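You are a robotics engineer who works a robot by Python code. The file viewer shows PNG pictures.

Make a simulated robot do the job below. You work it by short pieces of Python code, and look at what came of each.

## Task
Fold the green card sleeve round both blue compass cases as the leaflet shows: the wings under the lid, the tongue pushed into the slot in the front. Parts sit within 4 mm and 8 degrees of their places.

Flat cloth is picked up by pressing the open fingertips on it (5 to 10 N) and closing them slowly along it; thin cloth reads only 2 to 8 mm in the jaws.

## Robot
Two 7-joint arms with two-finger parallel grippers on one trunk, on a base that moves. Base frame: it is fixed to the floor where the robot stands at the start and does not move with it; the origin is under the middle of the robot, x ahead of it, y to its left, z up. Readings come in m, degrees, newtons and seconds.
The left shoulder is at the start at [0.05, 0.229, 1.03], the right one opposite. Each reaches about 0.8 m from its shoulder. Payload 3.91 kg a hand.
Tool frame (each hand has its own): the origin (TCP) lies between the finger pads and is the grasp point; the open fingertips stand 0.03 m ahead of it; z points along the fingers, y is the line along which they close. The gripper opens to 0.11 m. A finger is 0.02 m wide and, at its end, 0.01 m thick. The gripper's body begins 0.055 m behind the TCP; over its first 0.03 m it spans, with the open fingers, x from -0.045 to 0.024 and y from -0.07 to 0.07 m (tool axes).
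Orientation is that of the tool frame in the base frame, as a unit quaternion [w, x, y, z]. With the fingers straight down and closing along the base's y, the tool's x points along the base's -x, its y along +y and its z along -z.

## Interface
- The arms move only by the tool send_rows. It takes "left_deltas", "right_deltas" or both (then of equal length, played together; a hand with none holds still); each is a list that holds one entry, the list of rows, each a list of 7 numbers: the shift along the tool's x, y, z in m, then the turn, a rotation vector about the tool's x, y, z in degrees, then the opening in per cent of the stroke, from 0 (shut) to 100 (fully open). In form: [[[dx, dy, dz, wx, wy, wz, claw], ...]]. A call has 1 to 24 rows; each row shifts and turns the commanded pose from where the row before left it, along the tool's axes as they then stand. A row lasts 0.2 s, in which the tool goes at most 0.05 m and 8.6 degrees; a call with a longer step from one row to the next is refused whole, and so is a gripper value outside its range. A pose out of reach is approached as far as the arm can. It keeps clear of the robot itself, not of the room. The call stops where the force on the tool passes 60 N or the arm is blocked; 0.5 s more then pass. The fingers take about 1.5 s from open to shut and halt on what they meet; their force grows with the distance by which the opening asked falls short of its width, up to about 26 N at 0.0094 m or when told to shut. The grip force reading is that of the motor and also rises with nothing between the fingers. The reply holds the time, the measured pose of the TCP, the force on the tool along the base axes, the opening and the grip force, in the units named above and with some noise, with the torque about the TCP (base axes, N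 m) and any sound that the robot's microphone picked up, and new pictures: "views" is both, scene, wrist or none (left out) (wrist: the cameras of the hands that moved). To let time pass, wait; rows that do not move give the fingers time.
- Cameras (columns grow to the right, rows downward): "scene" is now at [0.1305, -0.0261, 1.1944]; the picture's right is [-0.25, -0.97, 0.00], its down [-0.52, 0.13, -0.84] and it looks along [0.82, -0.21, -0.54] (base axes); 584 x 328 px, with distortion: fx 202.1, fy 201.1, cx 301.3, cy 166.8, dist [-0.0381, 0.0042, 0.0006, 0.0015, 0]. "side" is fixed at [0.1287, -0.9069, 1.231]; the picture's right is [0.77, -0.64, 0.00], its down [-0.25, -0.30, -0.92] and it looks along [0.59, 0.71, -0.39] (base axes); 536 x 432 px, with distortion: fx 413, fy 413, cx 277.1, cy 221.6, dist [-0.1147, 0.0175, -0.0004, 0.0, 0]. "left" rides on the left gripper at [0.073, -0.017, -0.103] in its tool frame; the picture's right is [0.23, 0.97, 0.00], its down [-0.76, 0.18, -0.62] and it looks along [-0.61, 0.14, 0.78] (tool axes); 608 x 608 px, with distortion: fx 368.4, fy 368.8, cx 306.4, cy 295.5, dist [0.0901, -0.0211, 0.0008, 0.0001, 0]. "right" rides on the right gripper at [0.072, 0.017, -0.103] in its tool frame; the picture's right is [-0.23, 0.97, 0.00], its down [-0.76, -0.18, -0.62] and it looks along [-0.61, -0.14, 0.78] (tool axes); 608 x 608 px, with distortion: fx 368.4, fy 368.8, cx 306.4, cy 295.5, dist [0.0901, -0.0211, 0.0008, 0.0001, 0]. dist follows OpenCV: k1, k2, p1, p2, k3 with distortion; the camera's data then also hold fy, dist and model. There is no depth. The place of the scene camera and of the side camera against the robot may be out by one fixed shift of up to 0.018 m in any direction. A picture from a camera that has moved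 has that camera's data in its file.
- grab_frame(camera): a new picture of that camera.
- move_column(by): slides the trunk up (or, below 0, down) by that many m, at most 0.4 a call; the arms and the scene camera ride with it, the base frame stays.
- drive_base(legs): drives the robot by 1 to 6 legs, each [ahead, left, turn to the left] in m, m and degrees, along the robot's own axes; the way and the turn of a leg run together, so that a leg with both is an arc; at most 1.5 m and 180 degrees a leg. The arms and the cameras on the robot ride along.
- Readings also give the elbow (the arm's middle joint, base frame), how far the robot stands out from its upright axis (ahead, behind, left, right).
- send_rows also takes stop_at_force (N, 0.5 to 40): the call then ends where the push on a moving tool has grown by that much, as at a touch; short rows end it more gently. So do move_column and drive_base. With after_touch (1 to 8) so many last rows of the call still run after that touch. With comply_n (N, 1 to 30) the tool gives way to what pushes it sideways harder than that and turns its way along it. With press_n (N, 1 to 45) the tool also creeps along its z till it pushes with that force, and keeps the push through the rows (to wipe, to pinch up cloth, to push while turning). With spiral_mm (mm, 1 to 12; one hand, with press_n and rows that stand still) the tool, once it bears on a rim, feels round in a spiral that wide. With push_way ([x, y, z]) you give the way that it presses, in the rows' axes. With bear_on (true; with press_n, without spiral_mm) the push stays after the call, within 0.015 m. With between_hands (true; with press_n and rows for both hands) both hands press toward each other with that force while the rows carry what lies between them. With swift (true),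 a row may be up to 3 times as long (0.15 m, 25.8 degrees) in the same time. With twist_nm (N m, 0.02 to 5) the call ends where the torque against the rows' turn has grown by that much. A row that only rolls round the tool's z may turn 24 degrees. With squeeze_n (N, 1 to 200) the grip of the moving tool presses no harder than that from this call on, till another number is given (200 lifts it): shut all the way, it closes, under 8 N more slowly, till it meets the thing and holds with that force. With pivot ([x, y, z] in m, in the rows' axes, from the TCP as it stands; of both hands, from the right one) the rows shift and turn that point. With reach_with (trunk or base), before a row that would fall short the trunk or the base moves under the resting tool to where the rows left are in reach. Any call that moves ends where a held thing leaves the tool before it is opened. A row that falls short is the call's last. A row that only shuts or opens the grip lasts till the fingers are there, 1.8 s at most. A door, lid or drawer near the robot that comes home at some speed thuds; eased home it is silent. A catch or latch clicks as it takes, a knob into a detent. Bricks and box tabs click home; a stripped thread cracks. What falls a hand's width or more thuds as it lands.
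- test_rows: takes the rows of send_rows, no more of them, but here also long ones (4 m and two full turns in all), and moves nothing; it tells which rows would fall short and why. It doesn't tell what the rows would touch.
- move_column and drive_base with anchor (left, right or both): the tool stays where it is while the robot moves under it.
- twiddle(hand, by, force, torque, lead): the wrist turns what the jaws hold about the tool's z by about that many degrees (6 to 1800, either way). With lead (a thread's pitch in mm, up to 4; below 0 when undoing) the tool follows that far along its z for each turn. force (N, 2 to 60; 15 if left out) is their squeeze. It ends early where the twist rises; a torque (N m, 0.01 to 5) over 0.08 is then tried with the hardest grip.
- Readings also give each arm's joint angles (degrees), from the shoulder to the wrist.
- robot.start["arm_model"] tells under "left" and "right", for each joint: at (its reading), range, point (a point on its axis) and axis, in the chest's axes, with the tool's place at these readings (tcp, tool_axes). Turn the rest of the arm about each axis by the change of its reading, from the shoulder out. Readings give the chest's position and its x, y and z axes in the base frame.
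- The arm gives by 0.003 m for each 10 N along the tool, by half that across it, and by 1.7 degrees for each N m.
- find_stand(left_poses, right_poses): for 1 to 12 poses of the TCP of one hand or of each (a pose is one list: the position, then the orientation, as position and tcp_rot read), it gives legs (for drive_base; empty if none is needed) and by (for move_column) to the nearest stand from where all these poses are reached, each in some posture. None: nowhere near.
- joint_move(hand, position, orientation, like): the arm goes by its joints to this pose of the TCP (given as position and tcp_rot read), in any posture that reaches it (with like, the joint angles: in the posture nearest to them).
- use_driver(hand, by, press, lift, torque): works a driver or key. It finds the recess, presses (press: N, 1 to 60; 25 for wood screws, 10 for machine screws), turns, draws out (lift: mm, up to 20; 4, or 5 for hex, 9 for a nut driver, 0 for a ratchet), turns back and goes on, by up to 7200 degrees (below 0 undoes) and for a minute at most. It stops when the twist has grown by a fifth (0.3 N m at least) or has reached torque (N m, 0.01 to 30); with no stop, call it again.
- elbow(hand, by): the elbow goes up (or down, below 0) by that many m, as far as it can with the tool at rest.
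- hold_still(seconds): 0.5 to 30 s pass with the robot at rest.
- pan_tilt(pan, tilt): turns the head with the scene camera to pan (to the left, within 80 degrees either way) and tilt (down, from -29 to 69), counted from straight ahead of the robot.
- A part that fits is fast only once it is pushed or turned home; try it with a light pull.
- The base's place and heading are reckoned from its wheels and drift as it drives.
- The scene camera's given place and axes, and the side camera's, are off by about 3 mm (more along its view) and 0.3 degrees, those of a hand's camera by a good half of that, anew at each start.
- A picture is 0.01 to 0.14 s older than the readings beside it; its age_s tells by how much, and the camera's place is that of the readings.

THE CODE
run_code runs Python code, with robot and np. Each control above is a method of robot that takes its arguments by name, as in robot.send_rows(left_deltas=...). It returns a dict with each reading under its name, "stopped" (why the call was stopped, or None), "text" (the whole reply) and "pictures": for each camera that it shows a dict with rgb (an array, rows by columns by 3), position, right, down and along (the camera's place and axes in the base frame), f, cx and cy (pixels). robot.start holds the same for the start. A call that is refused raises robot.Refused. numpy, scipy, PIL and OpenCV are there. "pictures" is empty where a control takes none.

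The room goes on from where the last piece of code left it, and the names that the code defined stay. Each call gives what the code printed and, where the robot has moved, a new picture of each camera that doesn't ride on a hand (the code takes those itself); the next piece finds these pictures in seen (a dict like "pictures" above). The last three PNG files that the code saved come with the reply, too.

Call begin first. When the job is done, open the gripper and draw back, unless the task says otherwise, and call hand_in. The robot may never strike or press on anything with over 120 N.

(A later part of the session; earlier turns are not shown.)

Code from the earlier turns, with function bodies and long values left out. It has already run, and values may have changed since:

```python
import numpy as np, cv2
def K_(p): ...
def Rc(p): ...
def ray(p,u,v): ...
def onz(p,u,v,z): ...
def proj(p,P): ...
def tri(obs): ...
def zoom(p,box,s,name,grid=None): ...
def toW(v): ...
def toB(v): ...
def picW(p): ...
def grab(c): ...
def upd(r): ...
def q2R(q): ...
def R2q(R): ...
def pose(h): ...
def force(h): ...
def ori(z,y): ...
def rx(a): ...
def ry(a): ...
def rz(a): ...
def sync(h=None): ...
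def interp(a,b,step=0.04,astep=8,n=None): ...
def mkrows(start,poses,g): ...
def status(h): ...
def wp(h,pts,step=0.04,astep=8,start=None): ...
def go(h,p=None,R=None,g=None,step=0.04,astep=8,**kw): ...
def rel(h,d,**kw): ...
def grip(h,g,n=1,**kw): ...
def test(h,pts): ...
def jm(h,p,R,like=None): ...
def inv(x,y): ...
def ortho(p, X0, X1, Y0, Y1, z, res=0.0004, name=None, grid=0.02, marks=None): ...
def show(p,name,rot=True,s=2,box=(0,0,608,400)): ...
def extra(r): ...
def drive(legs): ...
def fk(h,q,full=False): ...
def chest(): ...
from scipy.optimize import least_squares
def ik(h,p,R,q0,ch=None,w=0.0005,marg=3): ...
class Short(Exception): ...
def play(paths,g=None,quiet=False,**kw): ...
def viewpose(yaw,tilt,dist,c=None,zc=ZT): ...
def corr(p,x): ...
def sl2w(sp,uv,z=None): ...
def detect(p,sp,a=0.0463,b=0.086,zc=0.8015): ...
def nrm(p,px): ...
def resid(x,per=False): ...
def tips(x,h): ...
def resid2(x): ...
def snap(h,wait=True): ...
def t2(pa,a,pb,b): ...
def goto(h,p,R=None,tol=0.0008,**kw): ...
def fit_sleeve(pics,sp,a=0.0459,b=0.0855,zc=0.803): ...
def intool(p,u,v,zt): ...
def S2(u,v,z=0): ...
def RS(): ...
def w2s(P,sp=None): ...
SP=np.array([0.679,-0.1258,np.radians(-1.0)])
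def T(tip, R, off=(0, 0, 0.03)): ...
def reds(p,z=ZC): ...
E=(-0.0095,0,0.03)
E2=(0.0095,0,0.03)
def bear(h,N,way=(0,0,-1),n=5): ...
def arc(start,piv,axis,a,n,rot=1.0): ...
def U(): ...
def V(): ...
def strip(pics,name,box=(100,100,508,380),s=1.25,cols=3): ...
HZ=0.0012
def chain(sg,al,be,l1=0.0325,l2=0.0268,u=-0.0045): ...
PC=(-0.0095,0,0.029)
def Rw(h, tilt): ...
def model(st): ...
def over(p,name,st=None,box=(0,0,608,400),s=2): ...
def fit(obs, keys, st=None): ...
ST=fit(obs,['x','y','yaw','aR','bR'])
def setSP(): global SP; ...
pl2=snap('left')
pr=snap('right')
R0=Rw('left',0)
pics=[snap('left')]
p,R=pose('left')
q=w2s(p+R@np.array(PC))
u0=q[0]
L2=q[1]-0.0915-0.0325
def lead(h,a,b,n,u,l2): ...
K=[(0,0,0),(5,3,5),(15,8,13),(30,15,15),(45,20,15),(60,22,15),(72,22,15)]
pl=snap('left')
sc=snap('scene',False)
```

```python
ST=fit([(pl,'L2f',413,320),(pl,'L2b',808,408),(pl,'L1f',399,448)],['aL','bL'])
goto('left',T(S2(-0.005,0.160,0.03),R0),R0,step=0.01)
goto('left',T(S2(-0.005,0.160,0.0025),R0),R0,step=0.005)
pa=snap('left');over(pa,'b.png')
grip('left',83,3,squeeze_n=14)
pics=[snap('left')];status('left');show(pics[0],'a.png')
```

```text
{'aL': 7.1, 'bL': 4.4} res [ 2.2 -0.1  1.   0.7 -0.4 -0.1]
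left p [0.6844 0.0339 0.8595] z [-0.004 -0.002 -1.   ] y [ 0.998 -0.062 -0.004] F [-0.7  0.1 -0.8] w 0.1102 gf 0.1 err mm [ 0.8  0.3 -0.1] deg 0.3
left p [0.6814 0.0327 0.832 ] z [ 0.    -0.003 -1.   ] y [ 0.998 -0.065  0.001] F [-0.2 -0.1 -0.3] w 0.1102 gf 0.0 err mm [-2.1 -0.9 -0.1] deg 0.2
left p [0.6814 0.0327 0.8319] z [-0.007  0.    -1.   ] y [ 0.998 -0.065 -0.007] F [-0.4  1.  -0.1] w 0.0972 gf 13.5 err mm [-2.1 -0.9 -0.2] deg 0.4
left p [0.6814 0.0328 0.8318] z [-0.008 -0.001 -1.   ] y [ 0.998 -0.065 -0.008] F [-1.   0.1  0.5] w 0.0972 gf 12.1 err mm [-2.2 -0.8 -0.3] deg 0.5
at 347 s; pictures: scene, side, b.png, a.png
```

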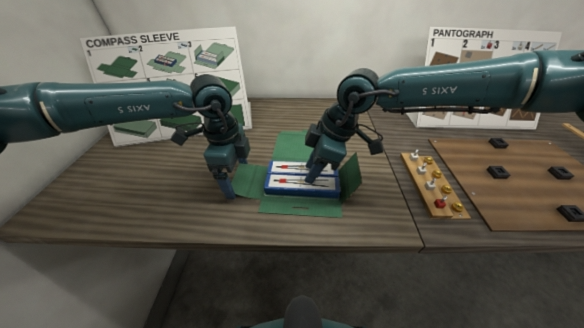

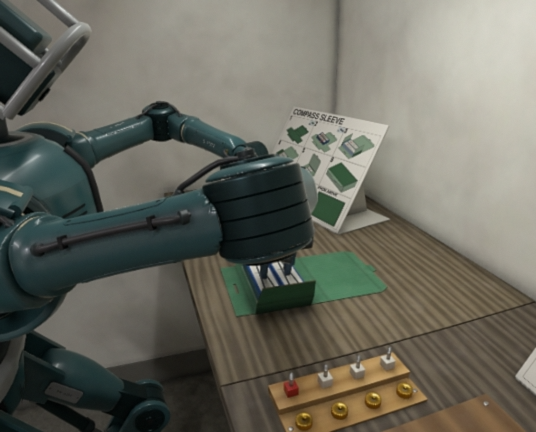

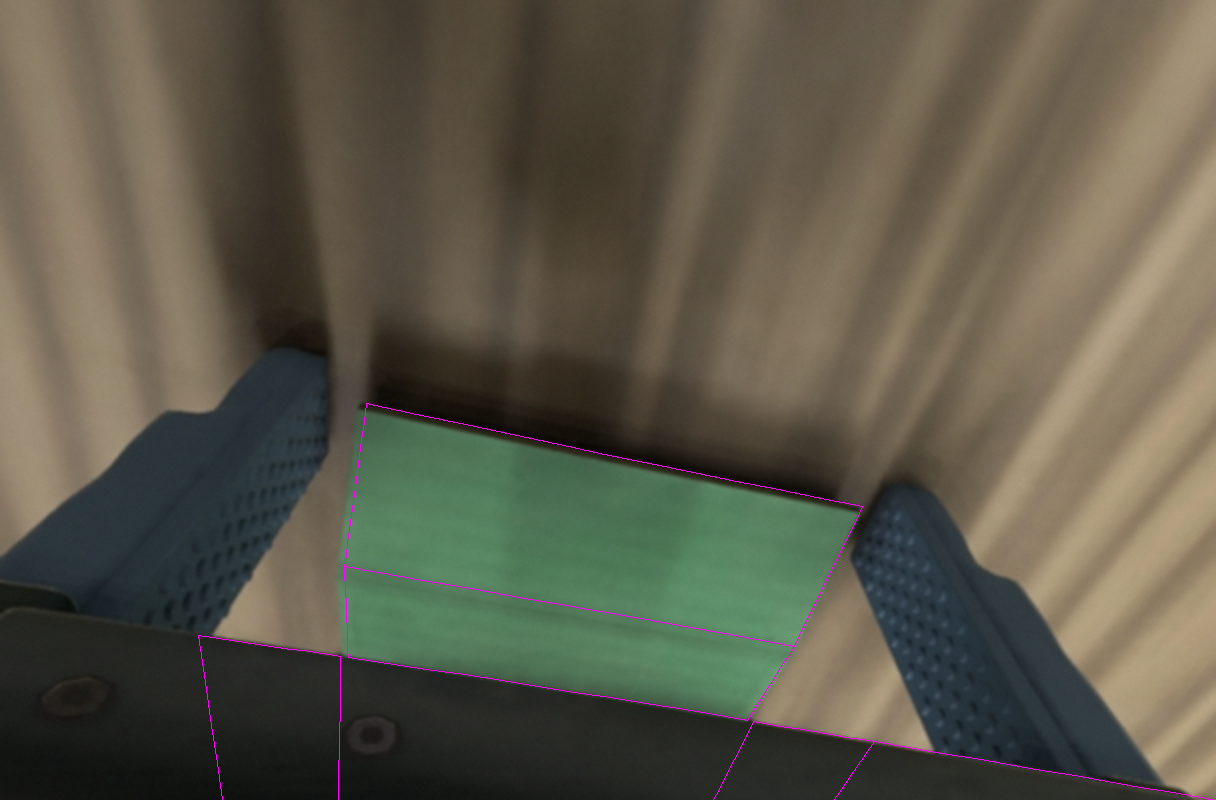

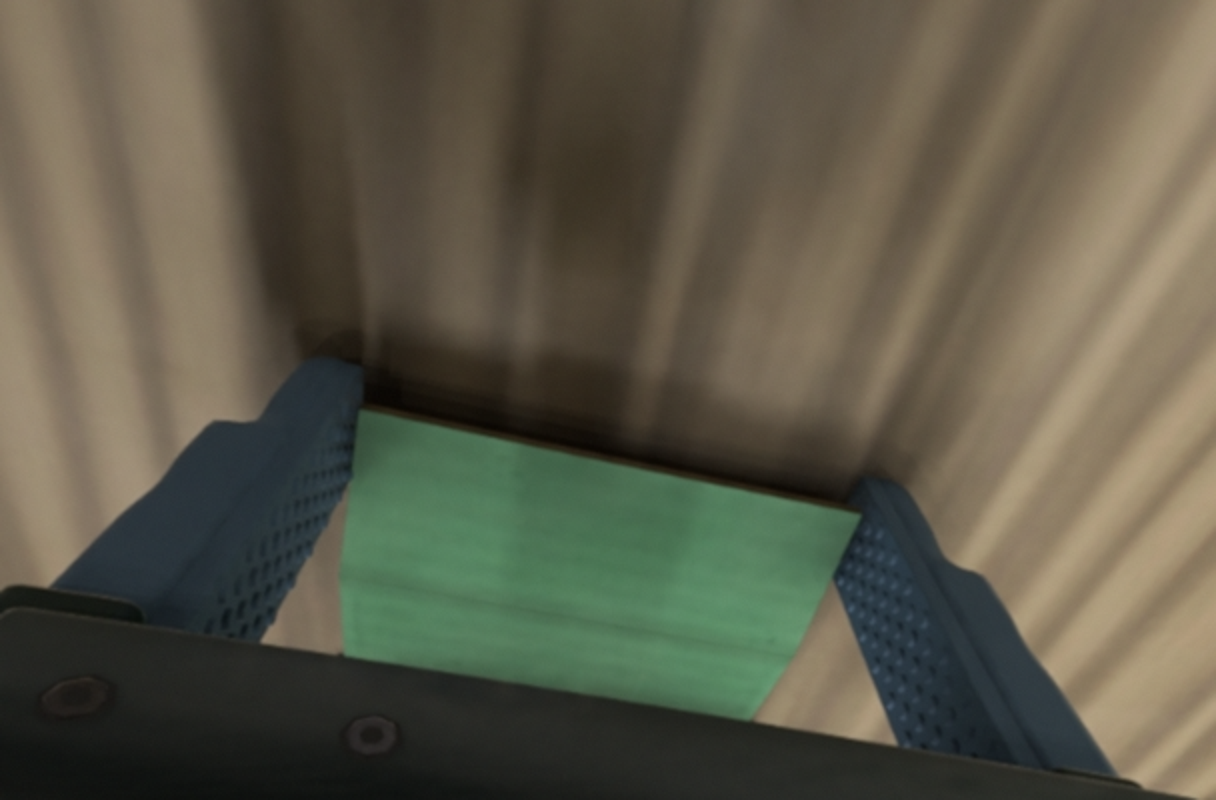

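```python
sync('left')
PC=(-0.0095,0,0.0217)
p,R=pose('left');q=w2s(p+R@np.array(PC));print(q);u0=q[0]
rr=np.hypot(q[1]-0.0915,q[2]-HZ);L2=rr-0.0325;print(L2)
K=[(7,4,0),(20,8,10),(35,11,15),(50,13,17),(68,14,17)]
pics=[]
try:
    for a,b in zip(K[:-1],K[1:]):
        play({'left':lead('left',a,b,6,u0,L2)});pics.append(snap('left',False))
    grip('left',100,2)
except Short: pics.append(snap('left',False))
pics.append(snap('left',False))
strip(pics,'a.png');status('right')
```

```text
[-0.0073  0.1495  0.0105]
0.026266245196807397
left p [0.6819 0.0246 0.8492] z [ 0.008  0.175 -0.985] y [ 0.998 -0.064 -0.003] F [-1.9  0.6 -0.4] w 0.0972 gf 13.0 err mm [ 1.2 -0.   1.9] deg 0.2
left p [0.6818 0.0142 0.8633] z [ 0.016  0.262 -0.965] y [ 0.998 -0.06   0.   ] F [ 1.4  1.1 -0.5] w 0.0972 gf 12.6 err mm [1.9 0.5 1.5] deg 0.3
left p [0.6807 0.0021 0.8748] z [ 0.02   0.293 -0.956] y [ 0.998 -0.063  0.002] F [-1.1  1.1 -0.1] w 0.0972 gf 12.7 err mm [1.5 1.2 2.2] deg 0.1
left p [ 0.6793 -0.0163  0.8834] z [ 0.02   0.293 -0.956] y [ 0.998 -0.063  0.002] F [-1.5  1.8  0.9] w 0.0973 gf 11.8 err mm [ 1.3 -0.2  2.9] deg 0.1
left p [ 0.68   -0.0161  0.8816] z [ 0.022  0.292 -0.956] y [ 0.998 -0.063  0.003] F [ 0.1  0.  -0.2] w 0.1098 gf 0.2 err mm [1.9 0.  1.1] deg 0.2
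right p [ 0.6766 -0.1518  0.8595] z [ 0.024  0.347 -0.938] y [-0.998  0.062 -0.003] F [-1.8 -3.5 21.7] w 0.0361 gf 0.1 err mm [0.3 0.1 0. ] deg 0.0
at 354 s; pictures: scene, side, a.png
```

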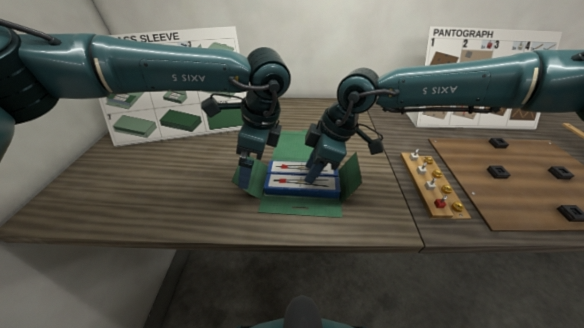

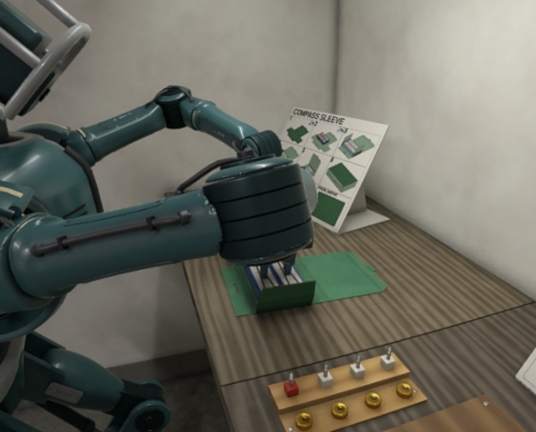

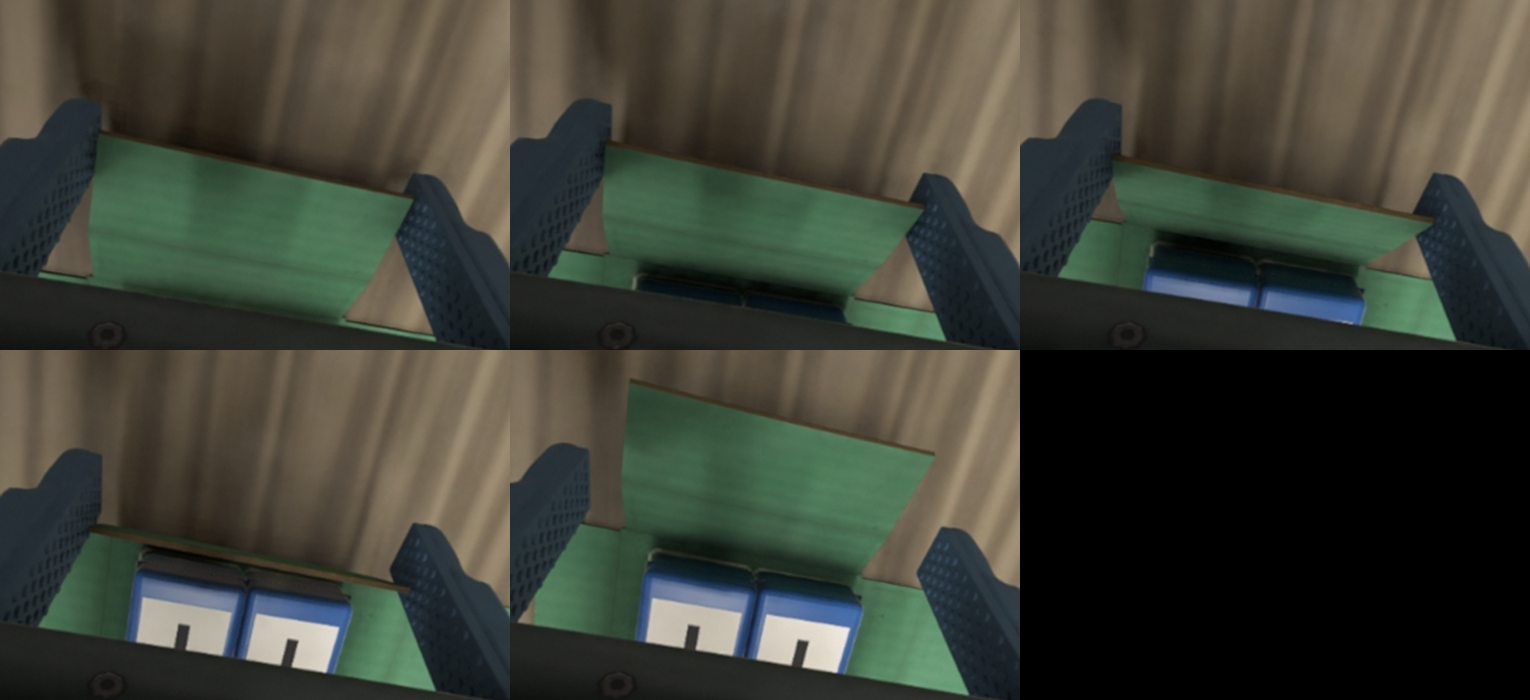

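```python
pa=pics[-1]
go('left',T(S2(-0.005,0.20,0.06),Rw('left',-20)),Rw('left',-20),step=0.015)
pl=snap('left')
ST=fit([(pa,'L2f',196.5,124.5,1),(pa,'L2b',439.5,183.5,1)],['aL','bL'],dict(ST,aL=40,bL=5))
over(pl,'a.png');over(pa,'b.png')
sc=snap('scene',False);over(sc,'c.png',box=(200,130,380,225),s=7)
```

```text
left p [0.6872 0.0852 0.8883] z [-0.013 -0.348 -0.937] y [ 0.998 -0.062  0.009] F [ 0.1 -0.1 -0.4] w 0.1098 gf 0.2 err mm [0.4 1.5 0.5] deg 0.6
{'aL': 41.4, 'bL': 0.0} res [ 0.4 -0.   0.1  0.1]
at 357 s; pictures: scene, side, a.png, b.png, c.png
```

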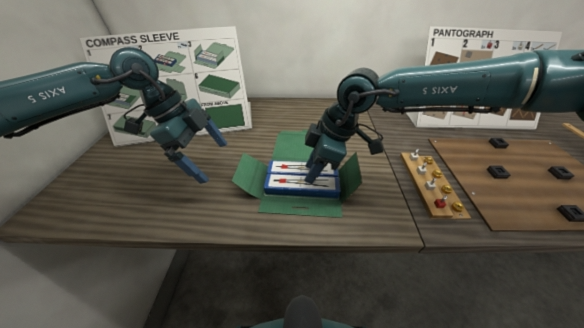

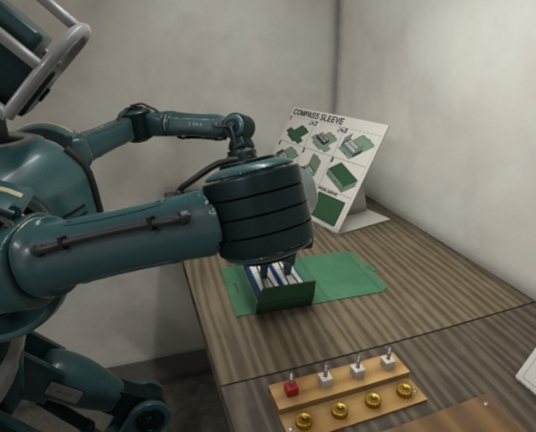

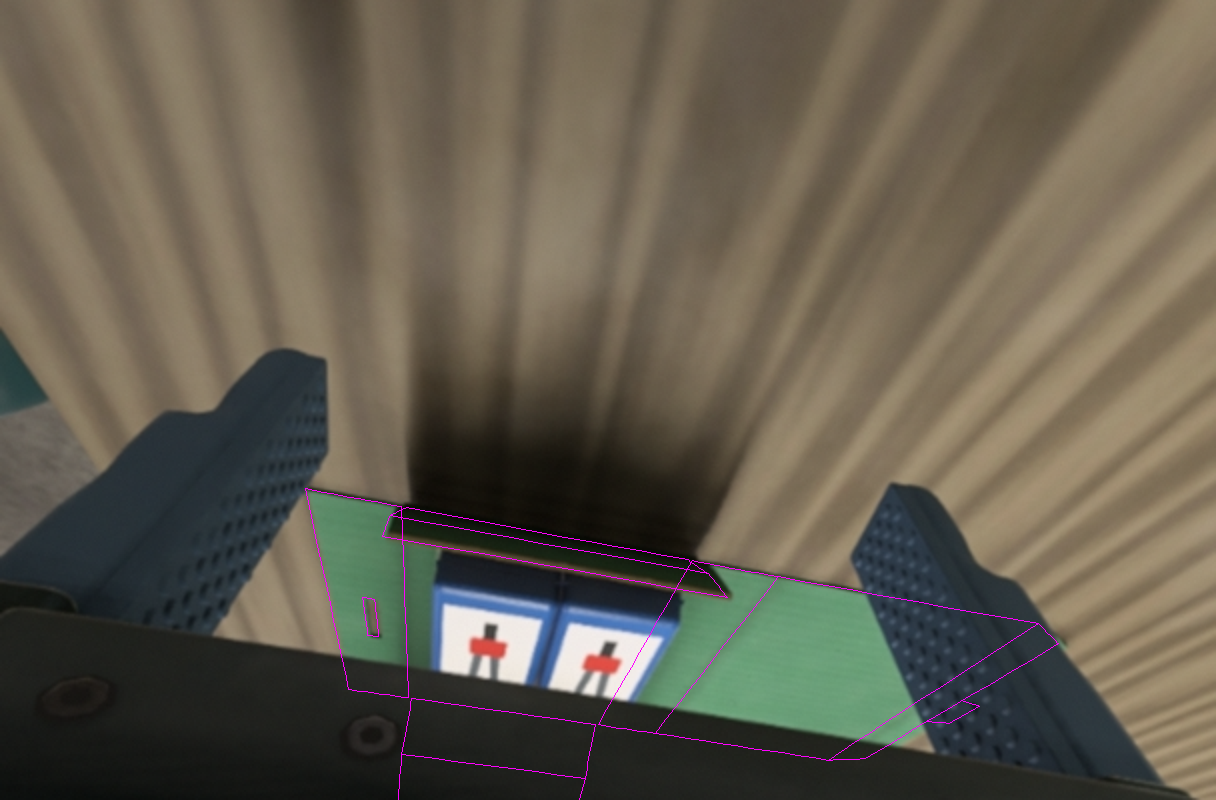

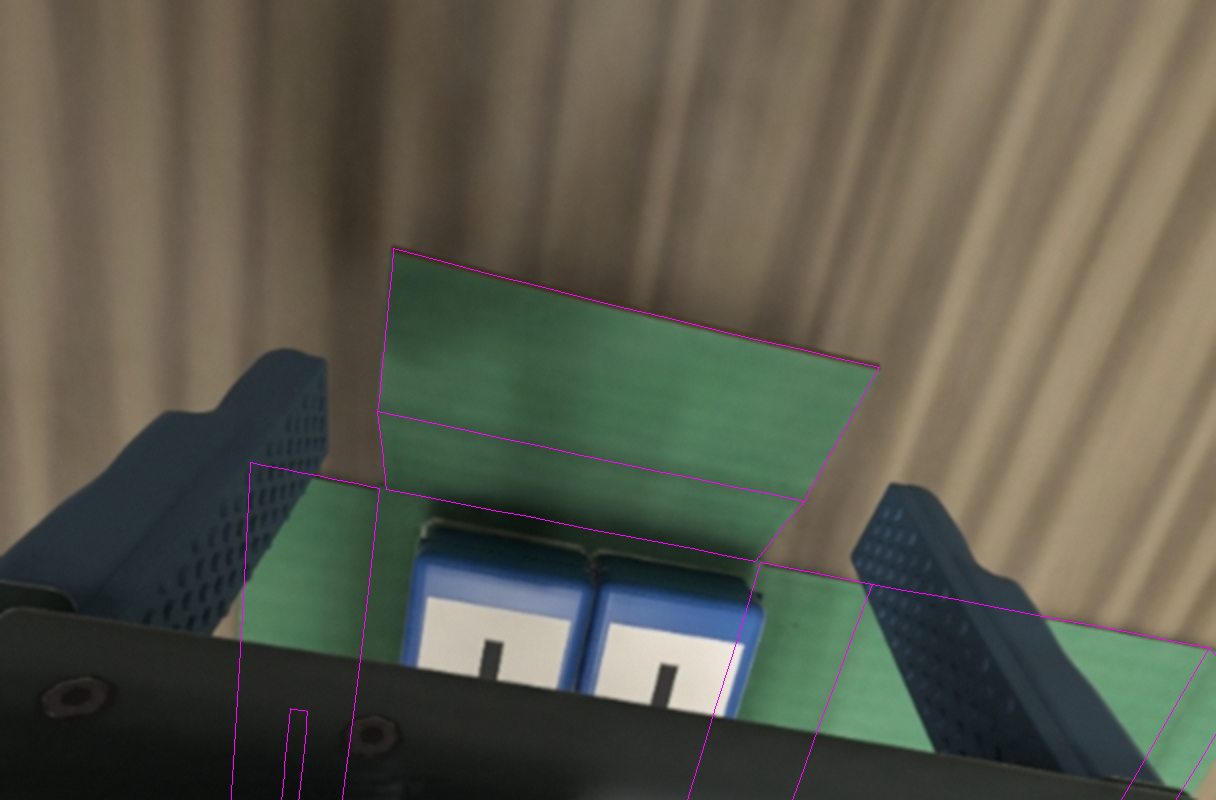

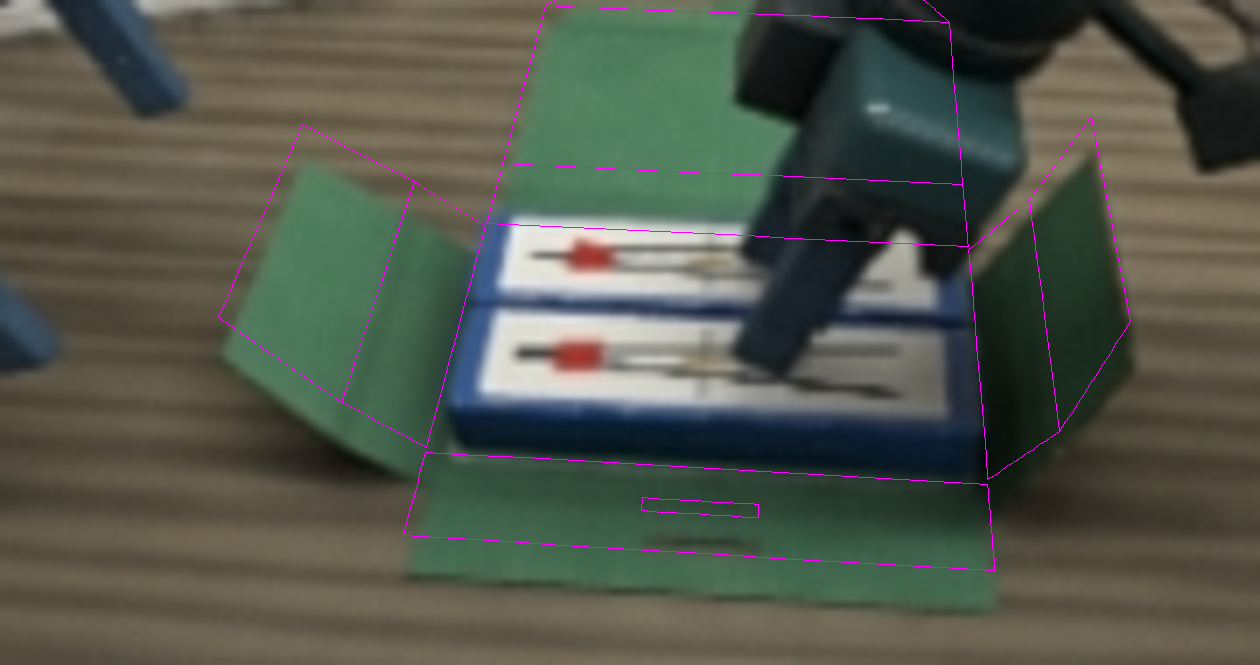

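```python
# fixed shift of the scene camera
Pm,_=model(ST);o_=[('L2f',222,355),('L2b',305,160),('F1l',408,576),('F1r',994,609),('R2b',1092,155),('R2f',1135,368)]
def f_(x):
    q=dict(sc);q['position']=sc['position']+x
    return np.concatenate([proj(q,Pm[n])[0]-(np.array([u,v])/7-.5+[200,130]) for n,u,v in o_])
r_=least_squares(f_,np.zeros(3));DSC=r_.x;print(DSC,f_(DSC).round(1))
def scene():
    p=snap('scene',False);p['position']=p['position']+DSC;return p
def pts_path(h,pts,R,off,step=0.005): return wp(h,[(T(S2(*q),R,off),R) for q in pts],step=step)
def foldwing(h):
    sg=-1 if h=='right' else 1;R=Rw(h,-20);uc=-0.005;pics=[];sp=[]
    goto(h,T(S2(uc,sg*0.185,0.05),R,E),R,g=33)
    goto(h,T(S2(uc,sg*0.165,0.023),R,E),R,step=0.01)
    legs=[[(uc,sg*0.10,0.024),(uc,sg*0.0880,0.025)],
          [(uc,sg*0.0875,0.04),(uc,sg*0.080,0.066)]+[(uc,sg*(0.085+0.034*np.cos(np.radians(a))),0.034+0.034*np.sin(np.radians(a))) for a in(110,120,130)],
          [(uc,sg*(0.085+0.034*np.cos(np.radians(a))),0.034+0.034*np.sin(np.radians(a))) for a in(140,150,160)]+[(uc,sg*0.052,0.0395)]]
    for L in legs:
        r=play({h:pts_path(h,L,R,E,0.004)},stop_at_force=8);pics.append(snap(h));sp.append(scene());status(h)
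        print(w2s(pose(h)[0]+pose(h)[1]@np.array(E)))
        if r['stopped']: break
    return pics,sp
pics,sp_=foldwing('left')
strip(pics,'a.png',box=(100,100,508,380));strip(sp_,'b.png',box=(230,140,340,215),s=4.5)
```

```text
[0.0082 0.0008 0.0095] [ 0.1  0.4  0.   0.  -0.1 -0.2  0.4  0.3  0.1 -0.1 -0.4 -0.4]
left p [0.6868 0.078  0.8748] z [-0.027 -0.346 -0.938] y [ 0.998 -0.07  -0.003] F [0.5 0.8 0.1] w 0.0448 gf 0.0 err mm [0.5 0.3 0.3] deg 0.5
left p [0.6865 0.0562 0.8477] z [-0.023 -0.338 -0.941] y [ 0.999 -0.054 -0.005] F [ 0.5  0.4 -0.4] w 0.0359 gf 0.1 err mm [ 1.4 -1.6  0.2] deg 0.7
left p [ 0.6814 -0.0181  0.8485] z [-0.023 -0.337 -0.941] y [ 0.998 -0.056 -0.005] F [-0.   4.7  0.1] w 0.0362 gf 0.0 err mm [ 1.2  1.  -1. ] deg 0.5
left p [ 0.6815 -0.0182  0.8487] z [-0.023 -0.337 -0.941] y [ 0.998 -0.056 -0.005] F [0.7 3.  0.1] w 0.0362 gf 0.0 err mm [ 1.4  0.9 -0.8] deg 0.5
[-0.0037  0.0891  0.0241]
left p [ 0.679  -0.0446  0.8833] z [-0.023 -0.337 -0.941] y [ 0.998 -0.056 -0.005] F [0.4 0.8 0.5] w 0.0363 gf 0.0 err mm [ 0.5 -0.7 -1.3] deg 0.5
left p [ 0.679  -0.0449  0.8836] z [-0.022 -0.339 -0.941] y [ 0.998 -0.056 -0.003] F [0.2 0.8 0.6] w 0.0363 gf 0.1 err mm [ 0.5 -1.  -1. ] deg 0.5
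[-0.0044  0.0622  0.059 ]
left p [ 0.6789 -0.0547  0.8639] z [-0.018 -0.338 -0.941] y [ 0.999 -0.053 -0.001] F [-1.1  1.7  4.4] w 0.036 gf 0.1 err mm [ 1.   0.3 -0.1] deg 0.7
left p [ 0.6789 -0.0547  0.8639] z [-0.018 -0.338 -0.941] y [ 0.999 -0.053 -0.001] F [-0.7  0.7  3.7] w 0.036 gf 0.1 err mm [ 1.   0.3 -0.1] deg 0.7
[-0.0038  0.0525  0.0393]
at 374 s; pictures: scene, side, a.png, b.png
```

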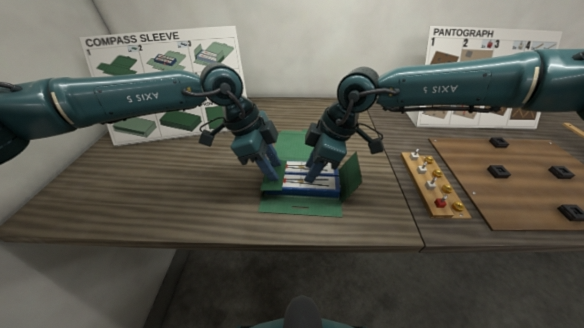

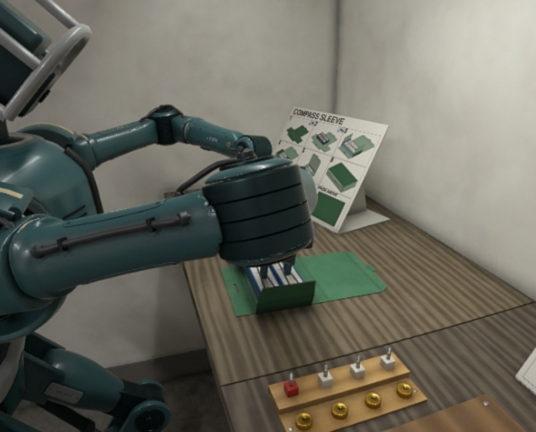

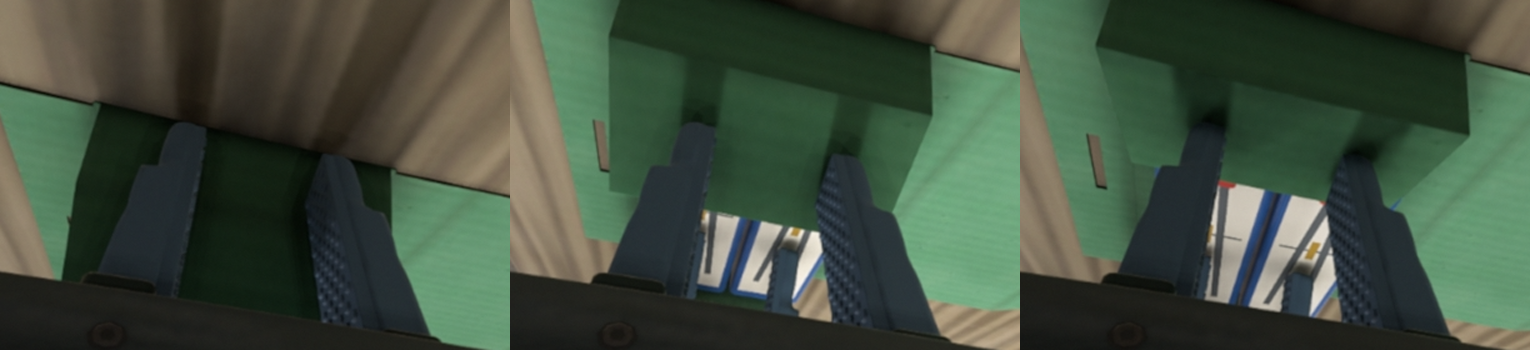

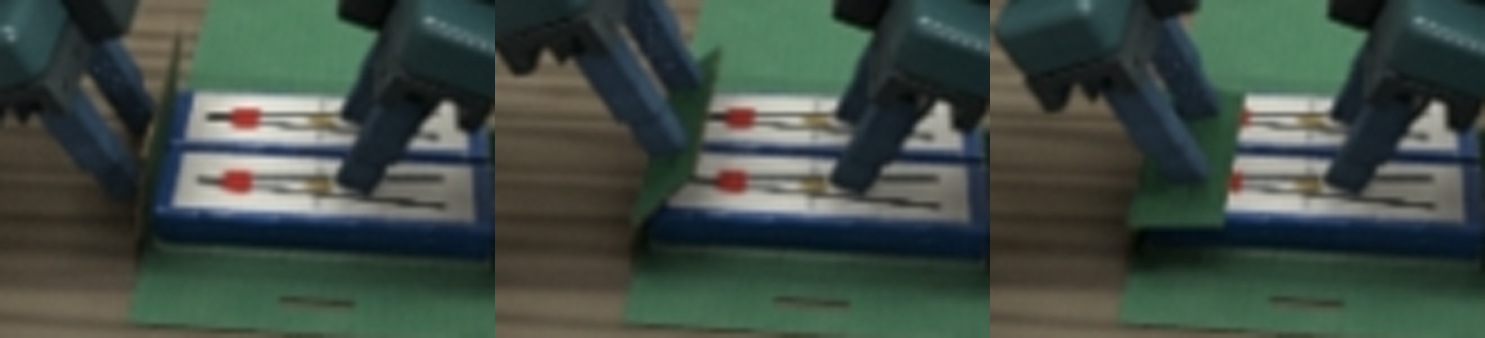

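```python
pa=pics[-1]
over(pa,'a.png',dict(ST,aL=98,bL=85))
rel('left',[0,0.0,0.02],step=0.004)
go('left',T(S2(-0.005,0.13,0.09),Rw('left',-20)),Rw('left',-20),step=0.015,g=100)
pl=snap('left');over(pl,'b.png',dict(ST,aL=70,bL=58))
over(scene(),'c.png',dict(ST,aL=70,bL=58),box=(200,130,380,225),s=7)
```

```text
left p [ 0.6775 -0.0577  0.8823] z [-0.021 -0.339 -0.941] y [ 0.999 -0.053 -0.003] F [-0.5  0.4 -0.3] w 0.036 gf 0.0 err mm [-0.4 -2.7 -1.7] deg 0.6
left p [0.6827 0.0135 0.9161] z [-0.022 -0.344 -0.939] y [ 0.998 -0.062 -0.001] F [-0.1  0.2 -0.2] w 0.1098 gf 0.2 err mm [ 0.4 -0.4 -1.7] deg 0.2
at 377 s; pictures: scene, side, a.png, b.png, c.png
```

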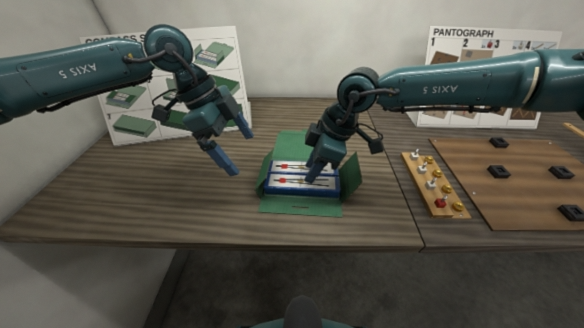

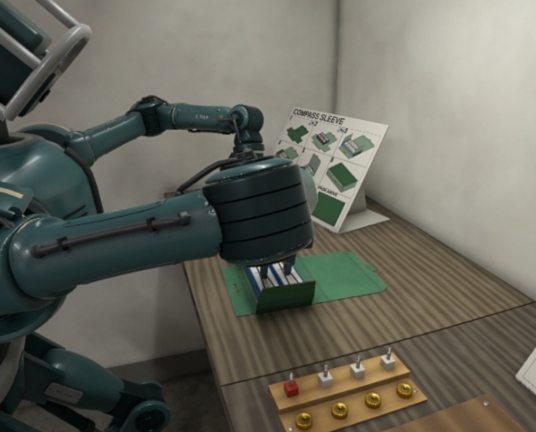

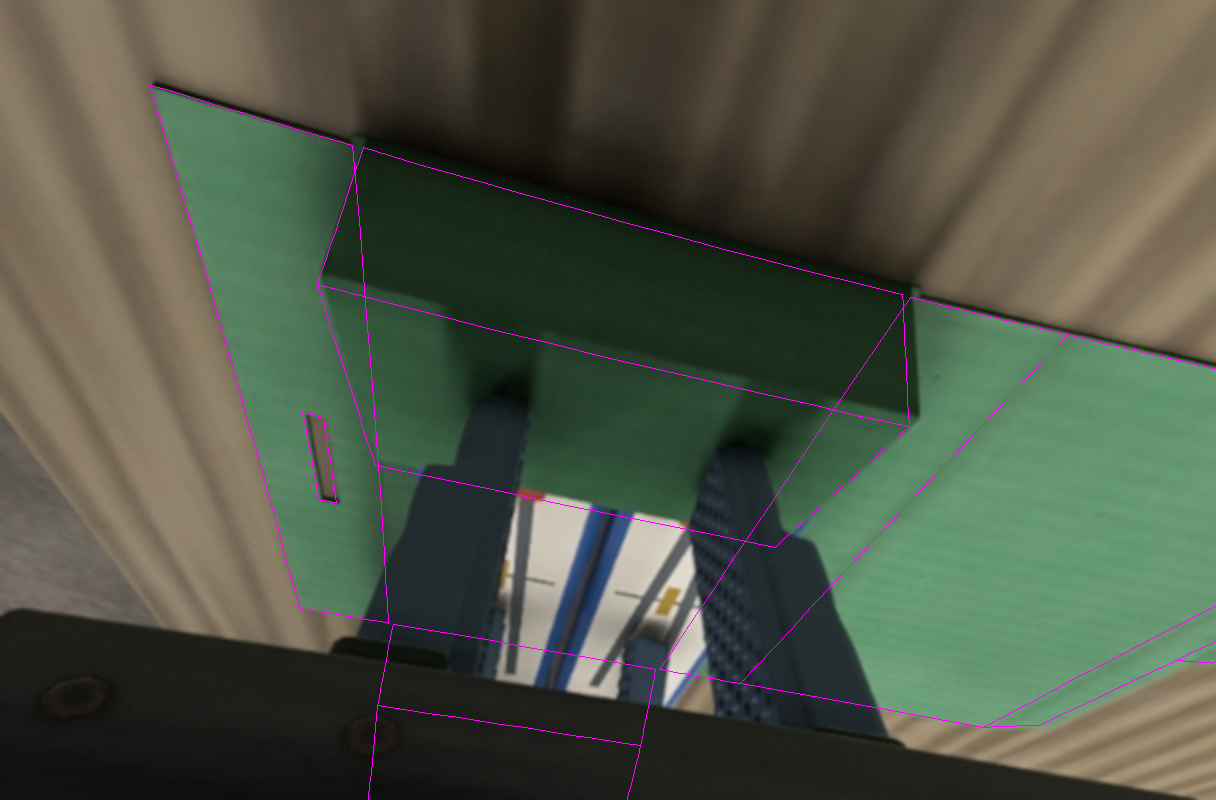

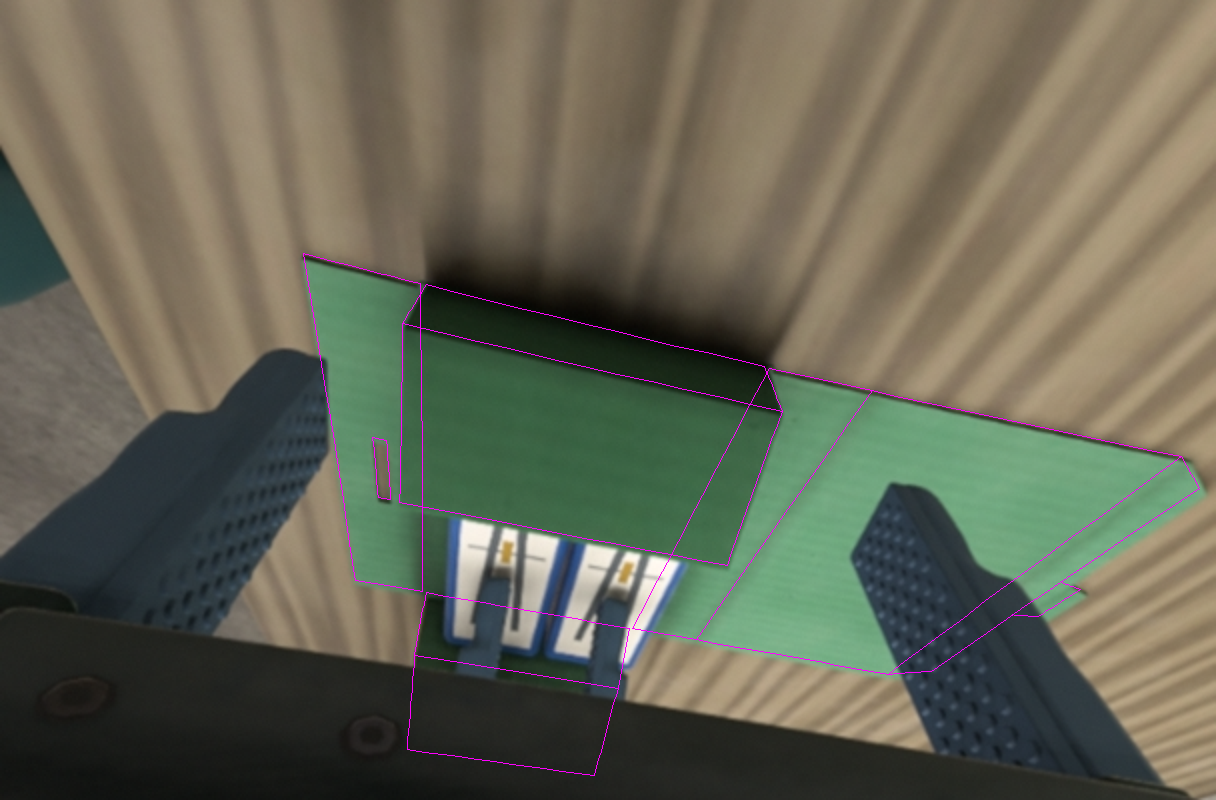

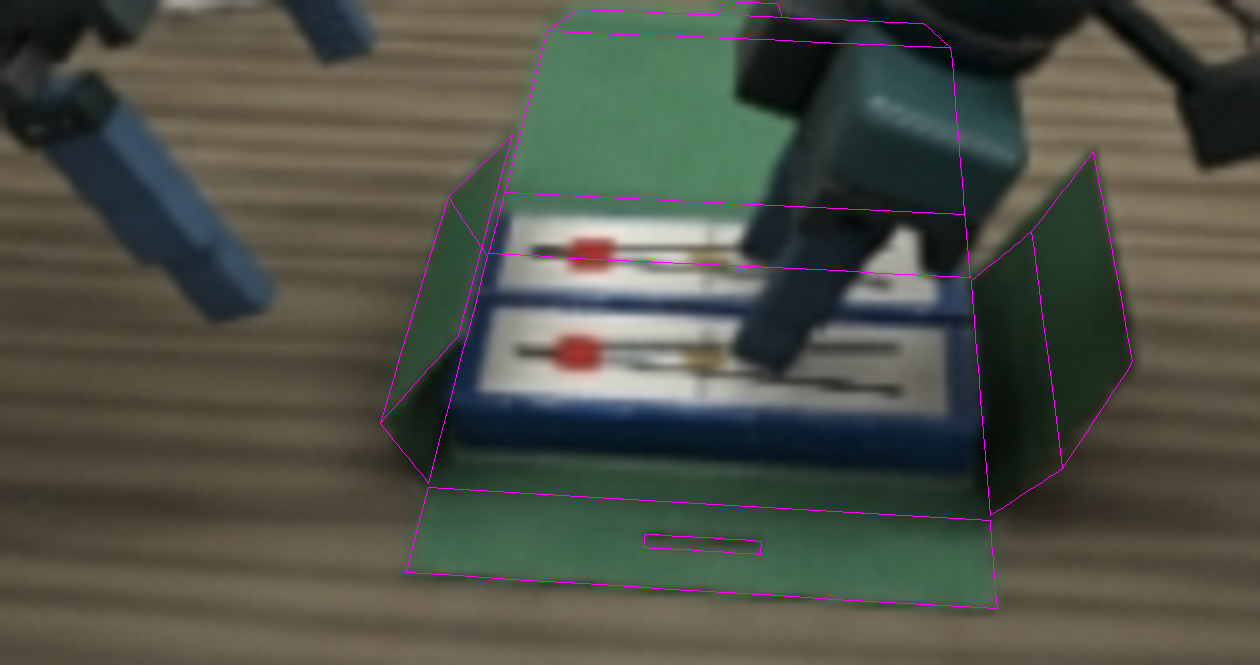

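```python
ST.update(aL=70,bL=58)
PO=(0.0095,0,0.024)
def overwing(h,a0,b0,a1=55,b1=103):
    sg=-1 if h=='right' else 1;R=Rw(h,-25);uc=-0.0053
    ch=lambda a,b:chain(sg,a,b,l1=0.0323,l2=0.026,u=uc)
    p=T(ch(a0,b0),R,PO)
    goto(h,p-R[:,2]*0.03,R,g=100);goto(h,p,R,step=0.008)
    pics=[snap(h)]
    grip(h,85,3,squeeze_n=13);pics.append(snap(h,False));sp=[scene()]
    for t0,t1 in((0,.5),(.5,1)):
        play({h:[(T(ch(a0+(a1-a0)*t,b0+(b1-b0)*t),R,PO),R) for t in np.linspace(t0,t1,7)[1:]]});pics.append(snap(h,False));sp.append(scene())
    print(w2s(pose(h)[0]+pose(h)[1]@np.array(PO)),w2s(ch(a1,b1)))
    play({h:[(T(ch(a1+(a0-a1)*t,b1+(75-b1)*t),R,PO),R) for t in np.linspace(0,1,7)[1:]]})
    grip(h,100,2)
    go(h,T(S2(-0.005,sg*0.13,0.09),Rw(h,-20)),Rw(h,-20),step=0.015)
    pics.append(snap(h));sp.append(scene())
    return pics,sp
pics,sp_=overwing('left',70,58)
strip(pics,'a.png',box=(100,60,508,340));strip(sp_,'b.png',box=(230,140,340,215),s=3.5,cols=4)
over(pics[-1],'c.png',dict(ST,aL=70,bL=72))
```

```text
left p [ 0.6792 -0.0244  0.9043] z [-0.031 -0.42  -0.907] y [ 0.998 -0.07  -0.002] F [ 0.3 -1.1 -0.4] w 0.1098 gf 0.2 err mm [-0.2  1.1 -0.3] deg 0.4
left p [ 0.6793 -0.0344  0.8779] z [-0.028 -0.421 -0.906] y [ 0.998 -0.061 -0.002] F [-0.6  0.3  0.2] w 0.1098 gf 0.1 err mm [0.6 3.8 0.5] deg 0.2
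left p [ 0.6795 -0.0348  0.8779] z [-0.018 -0.421 -0.907] y [ 0.998 -0.059  0.008] F [ 3.3 -0.5  0.6] w 0.0992 gf 11.5 err mm [0.9 3.3 0.5] deg 0.5
left p [ 0.679  -0.0367  0.8729] z [-0.014 -0.422 -0.906] y [ 0.998 -0.06   0.012] F [ 3.6 -0.2  2.7] w 0.0993 gf 11.1 err mm [0.4 2.3 2. ] deg 0.7
left p [ 0.677  -0.0366  0.8661] z [-0.021 -0.425 -0.905] y [ 0.998 -0.063  0.006] F [ 2.3 -0.1  3.2] w 0.0993 gf 10.9 err mm [-1.6  2.2  3.3] deg 0.4
[-0.0069  0.0879  0.0407] [-0.0053  0.0859  0.0374]
left p [ 0.6788 -0.0411  0.8734] z [-0.018 -0.422 -0.907] y [ 0.998 -0.061  0.008] F [ 3.3 -0.   0.1] w 0.0992 gf 11.0 err mm [0.5 2.4 1.6] deg 0.5
left p [ 0.6777 -0.0408  0.8737] z [-0.022 -0.422 -0.906] y [ 0.998 -0.064  0.006] F [-0.   1.2 -0.3] w 0.1101 gf 0.0 err mm [-0.6  2.6  1.9] deg 0.3
left p [0.6814 0.0153 0.9201] z [-0.016 -0.344 -0.939] y [ 0.998 -0.065  0.007] F [-0.7  0.5 -0.1] w 0.1101 gf 0.0 err mm [-0.9  1.4  2.3] deg 0.4
at 391 s; pictures: scene, side, a.png, b.png, c.png
```

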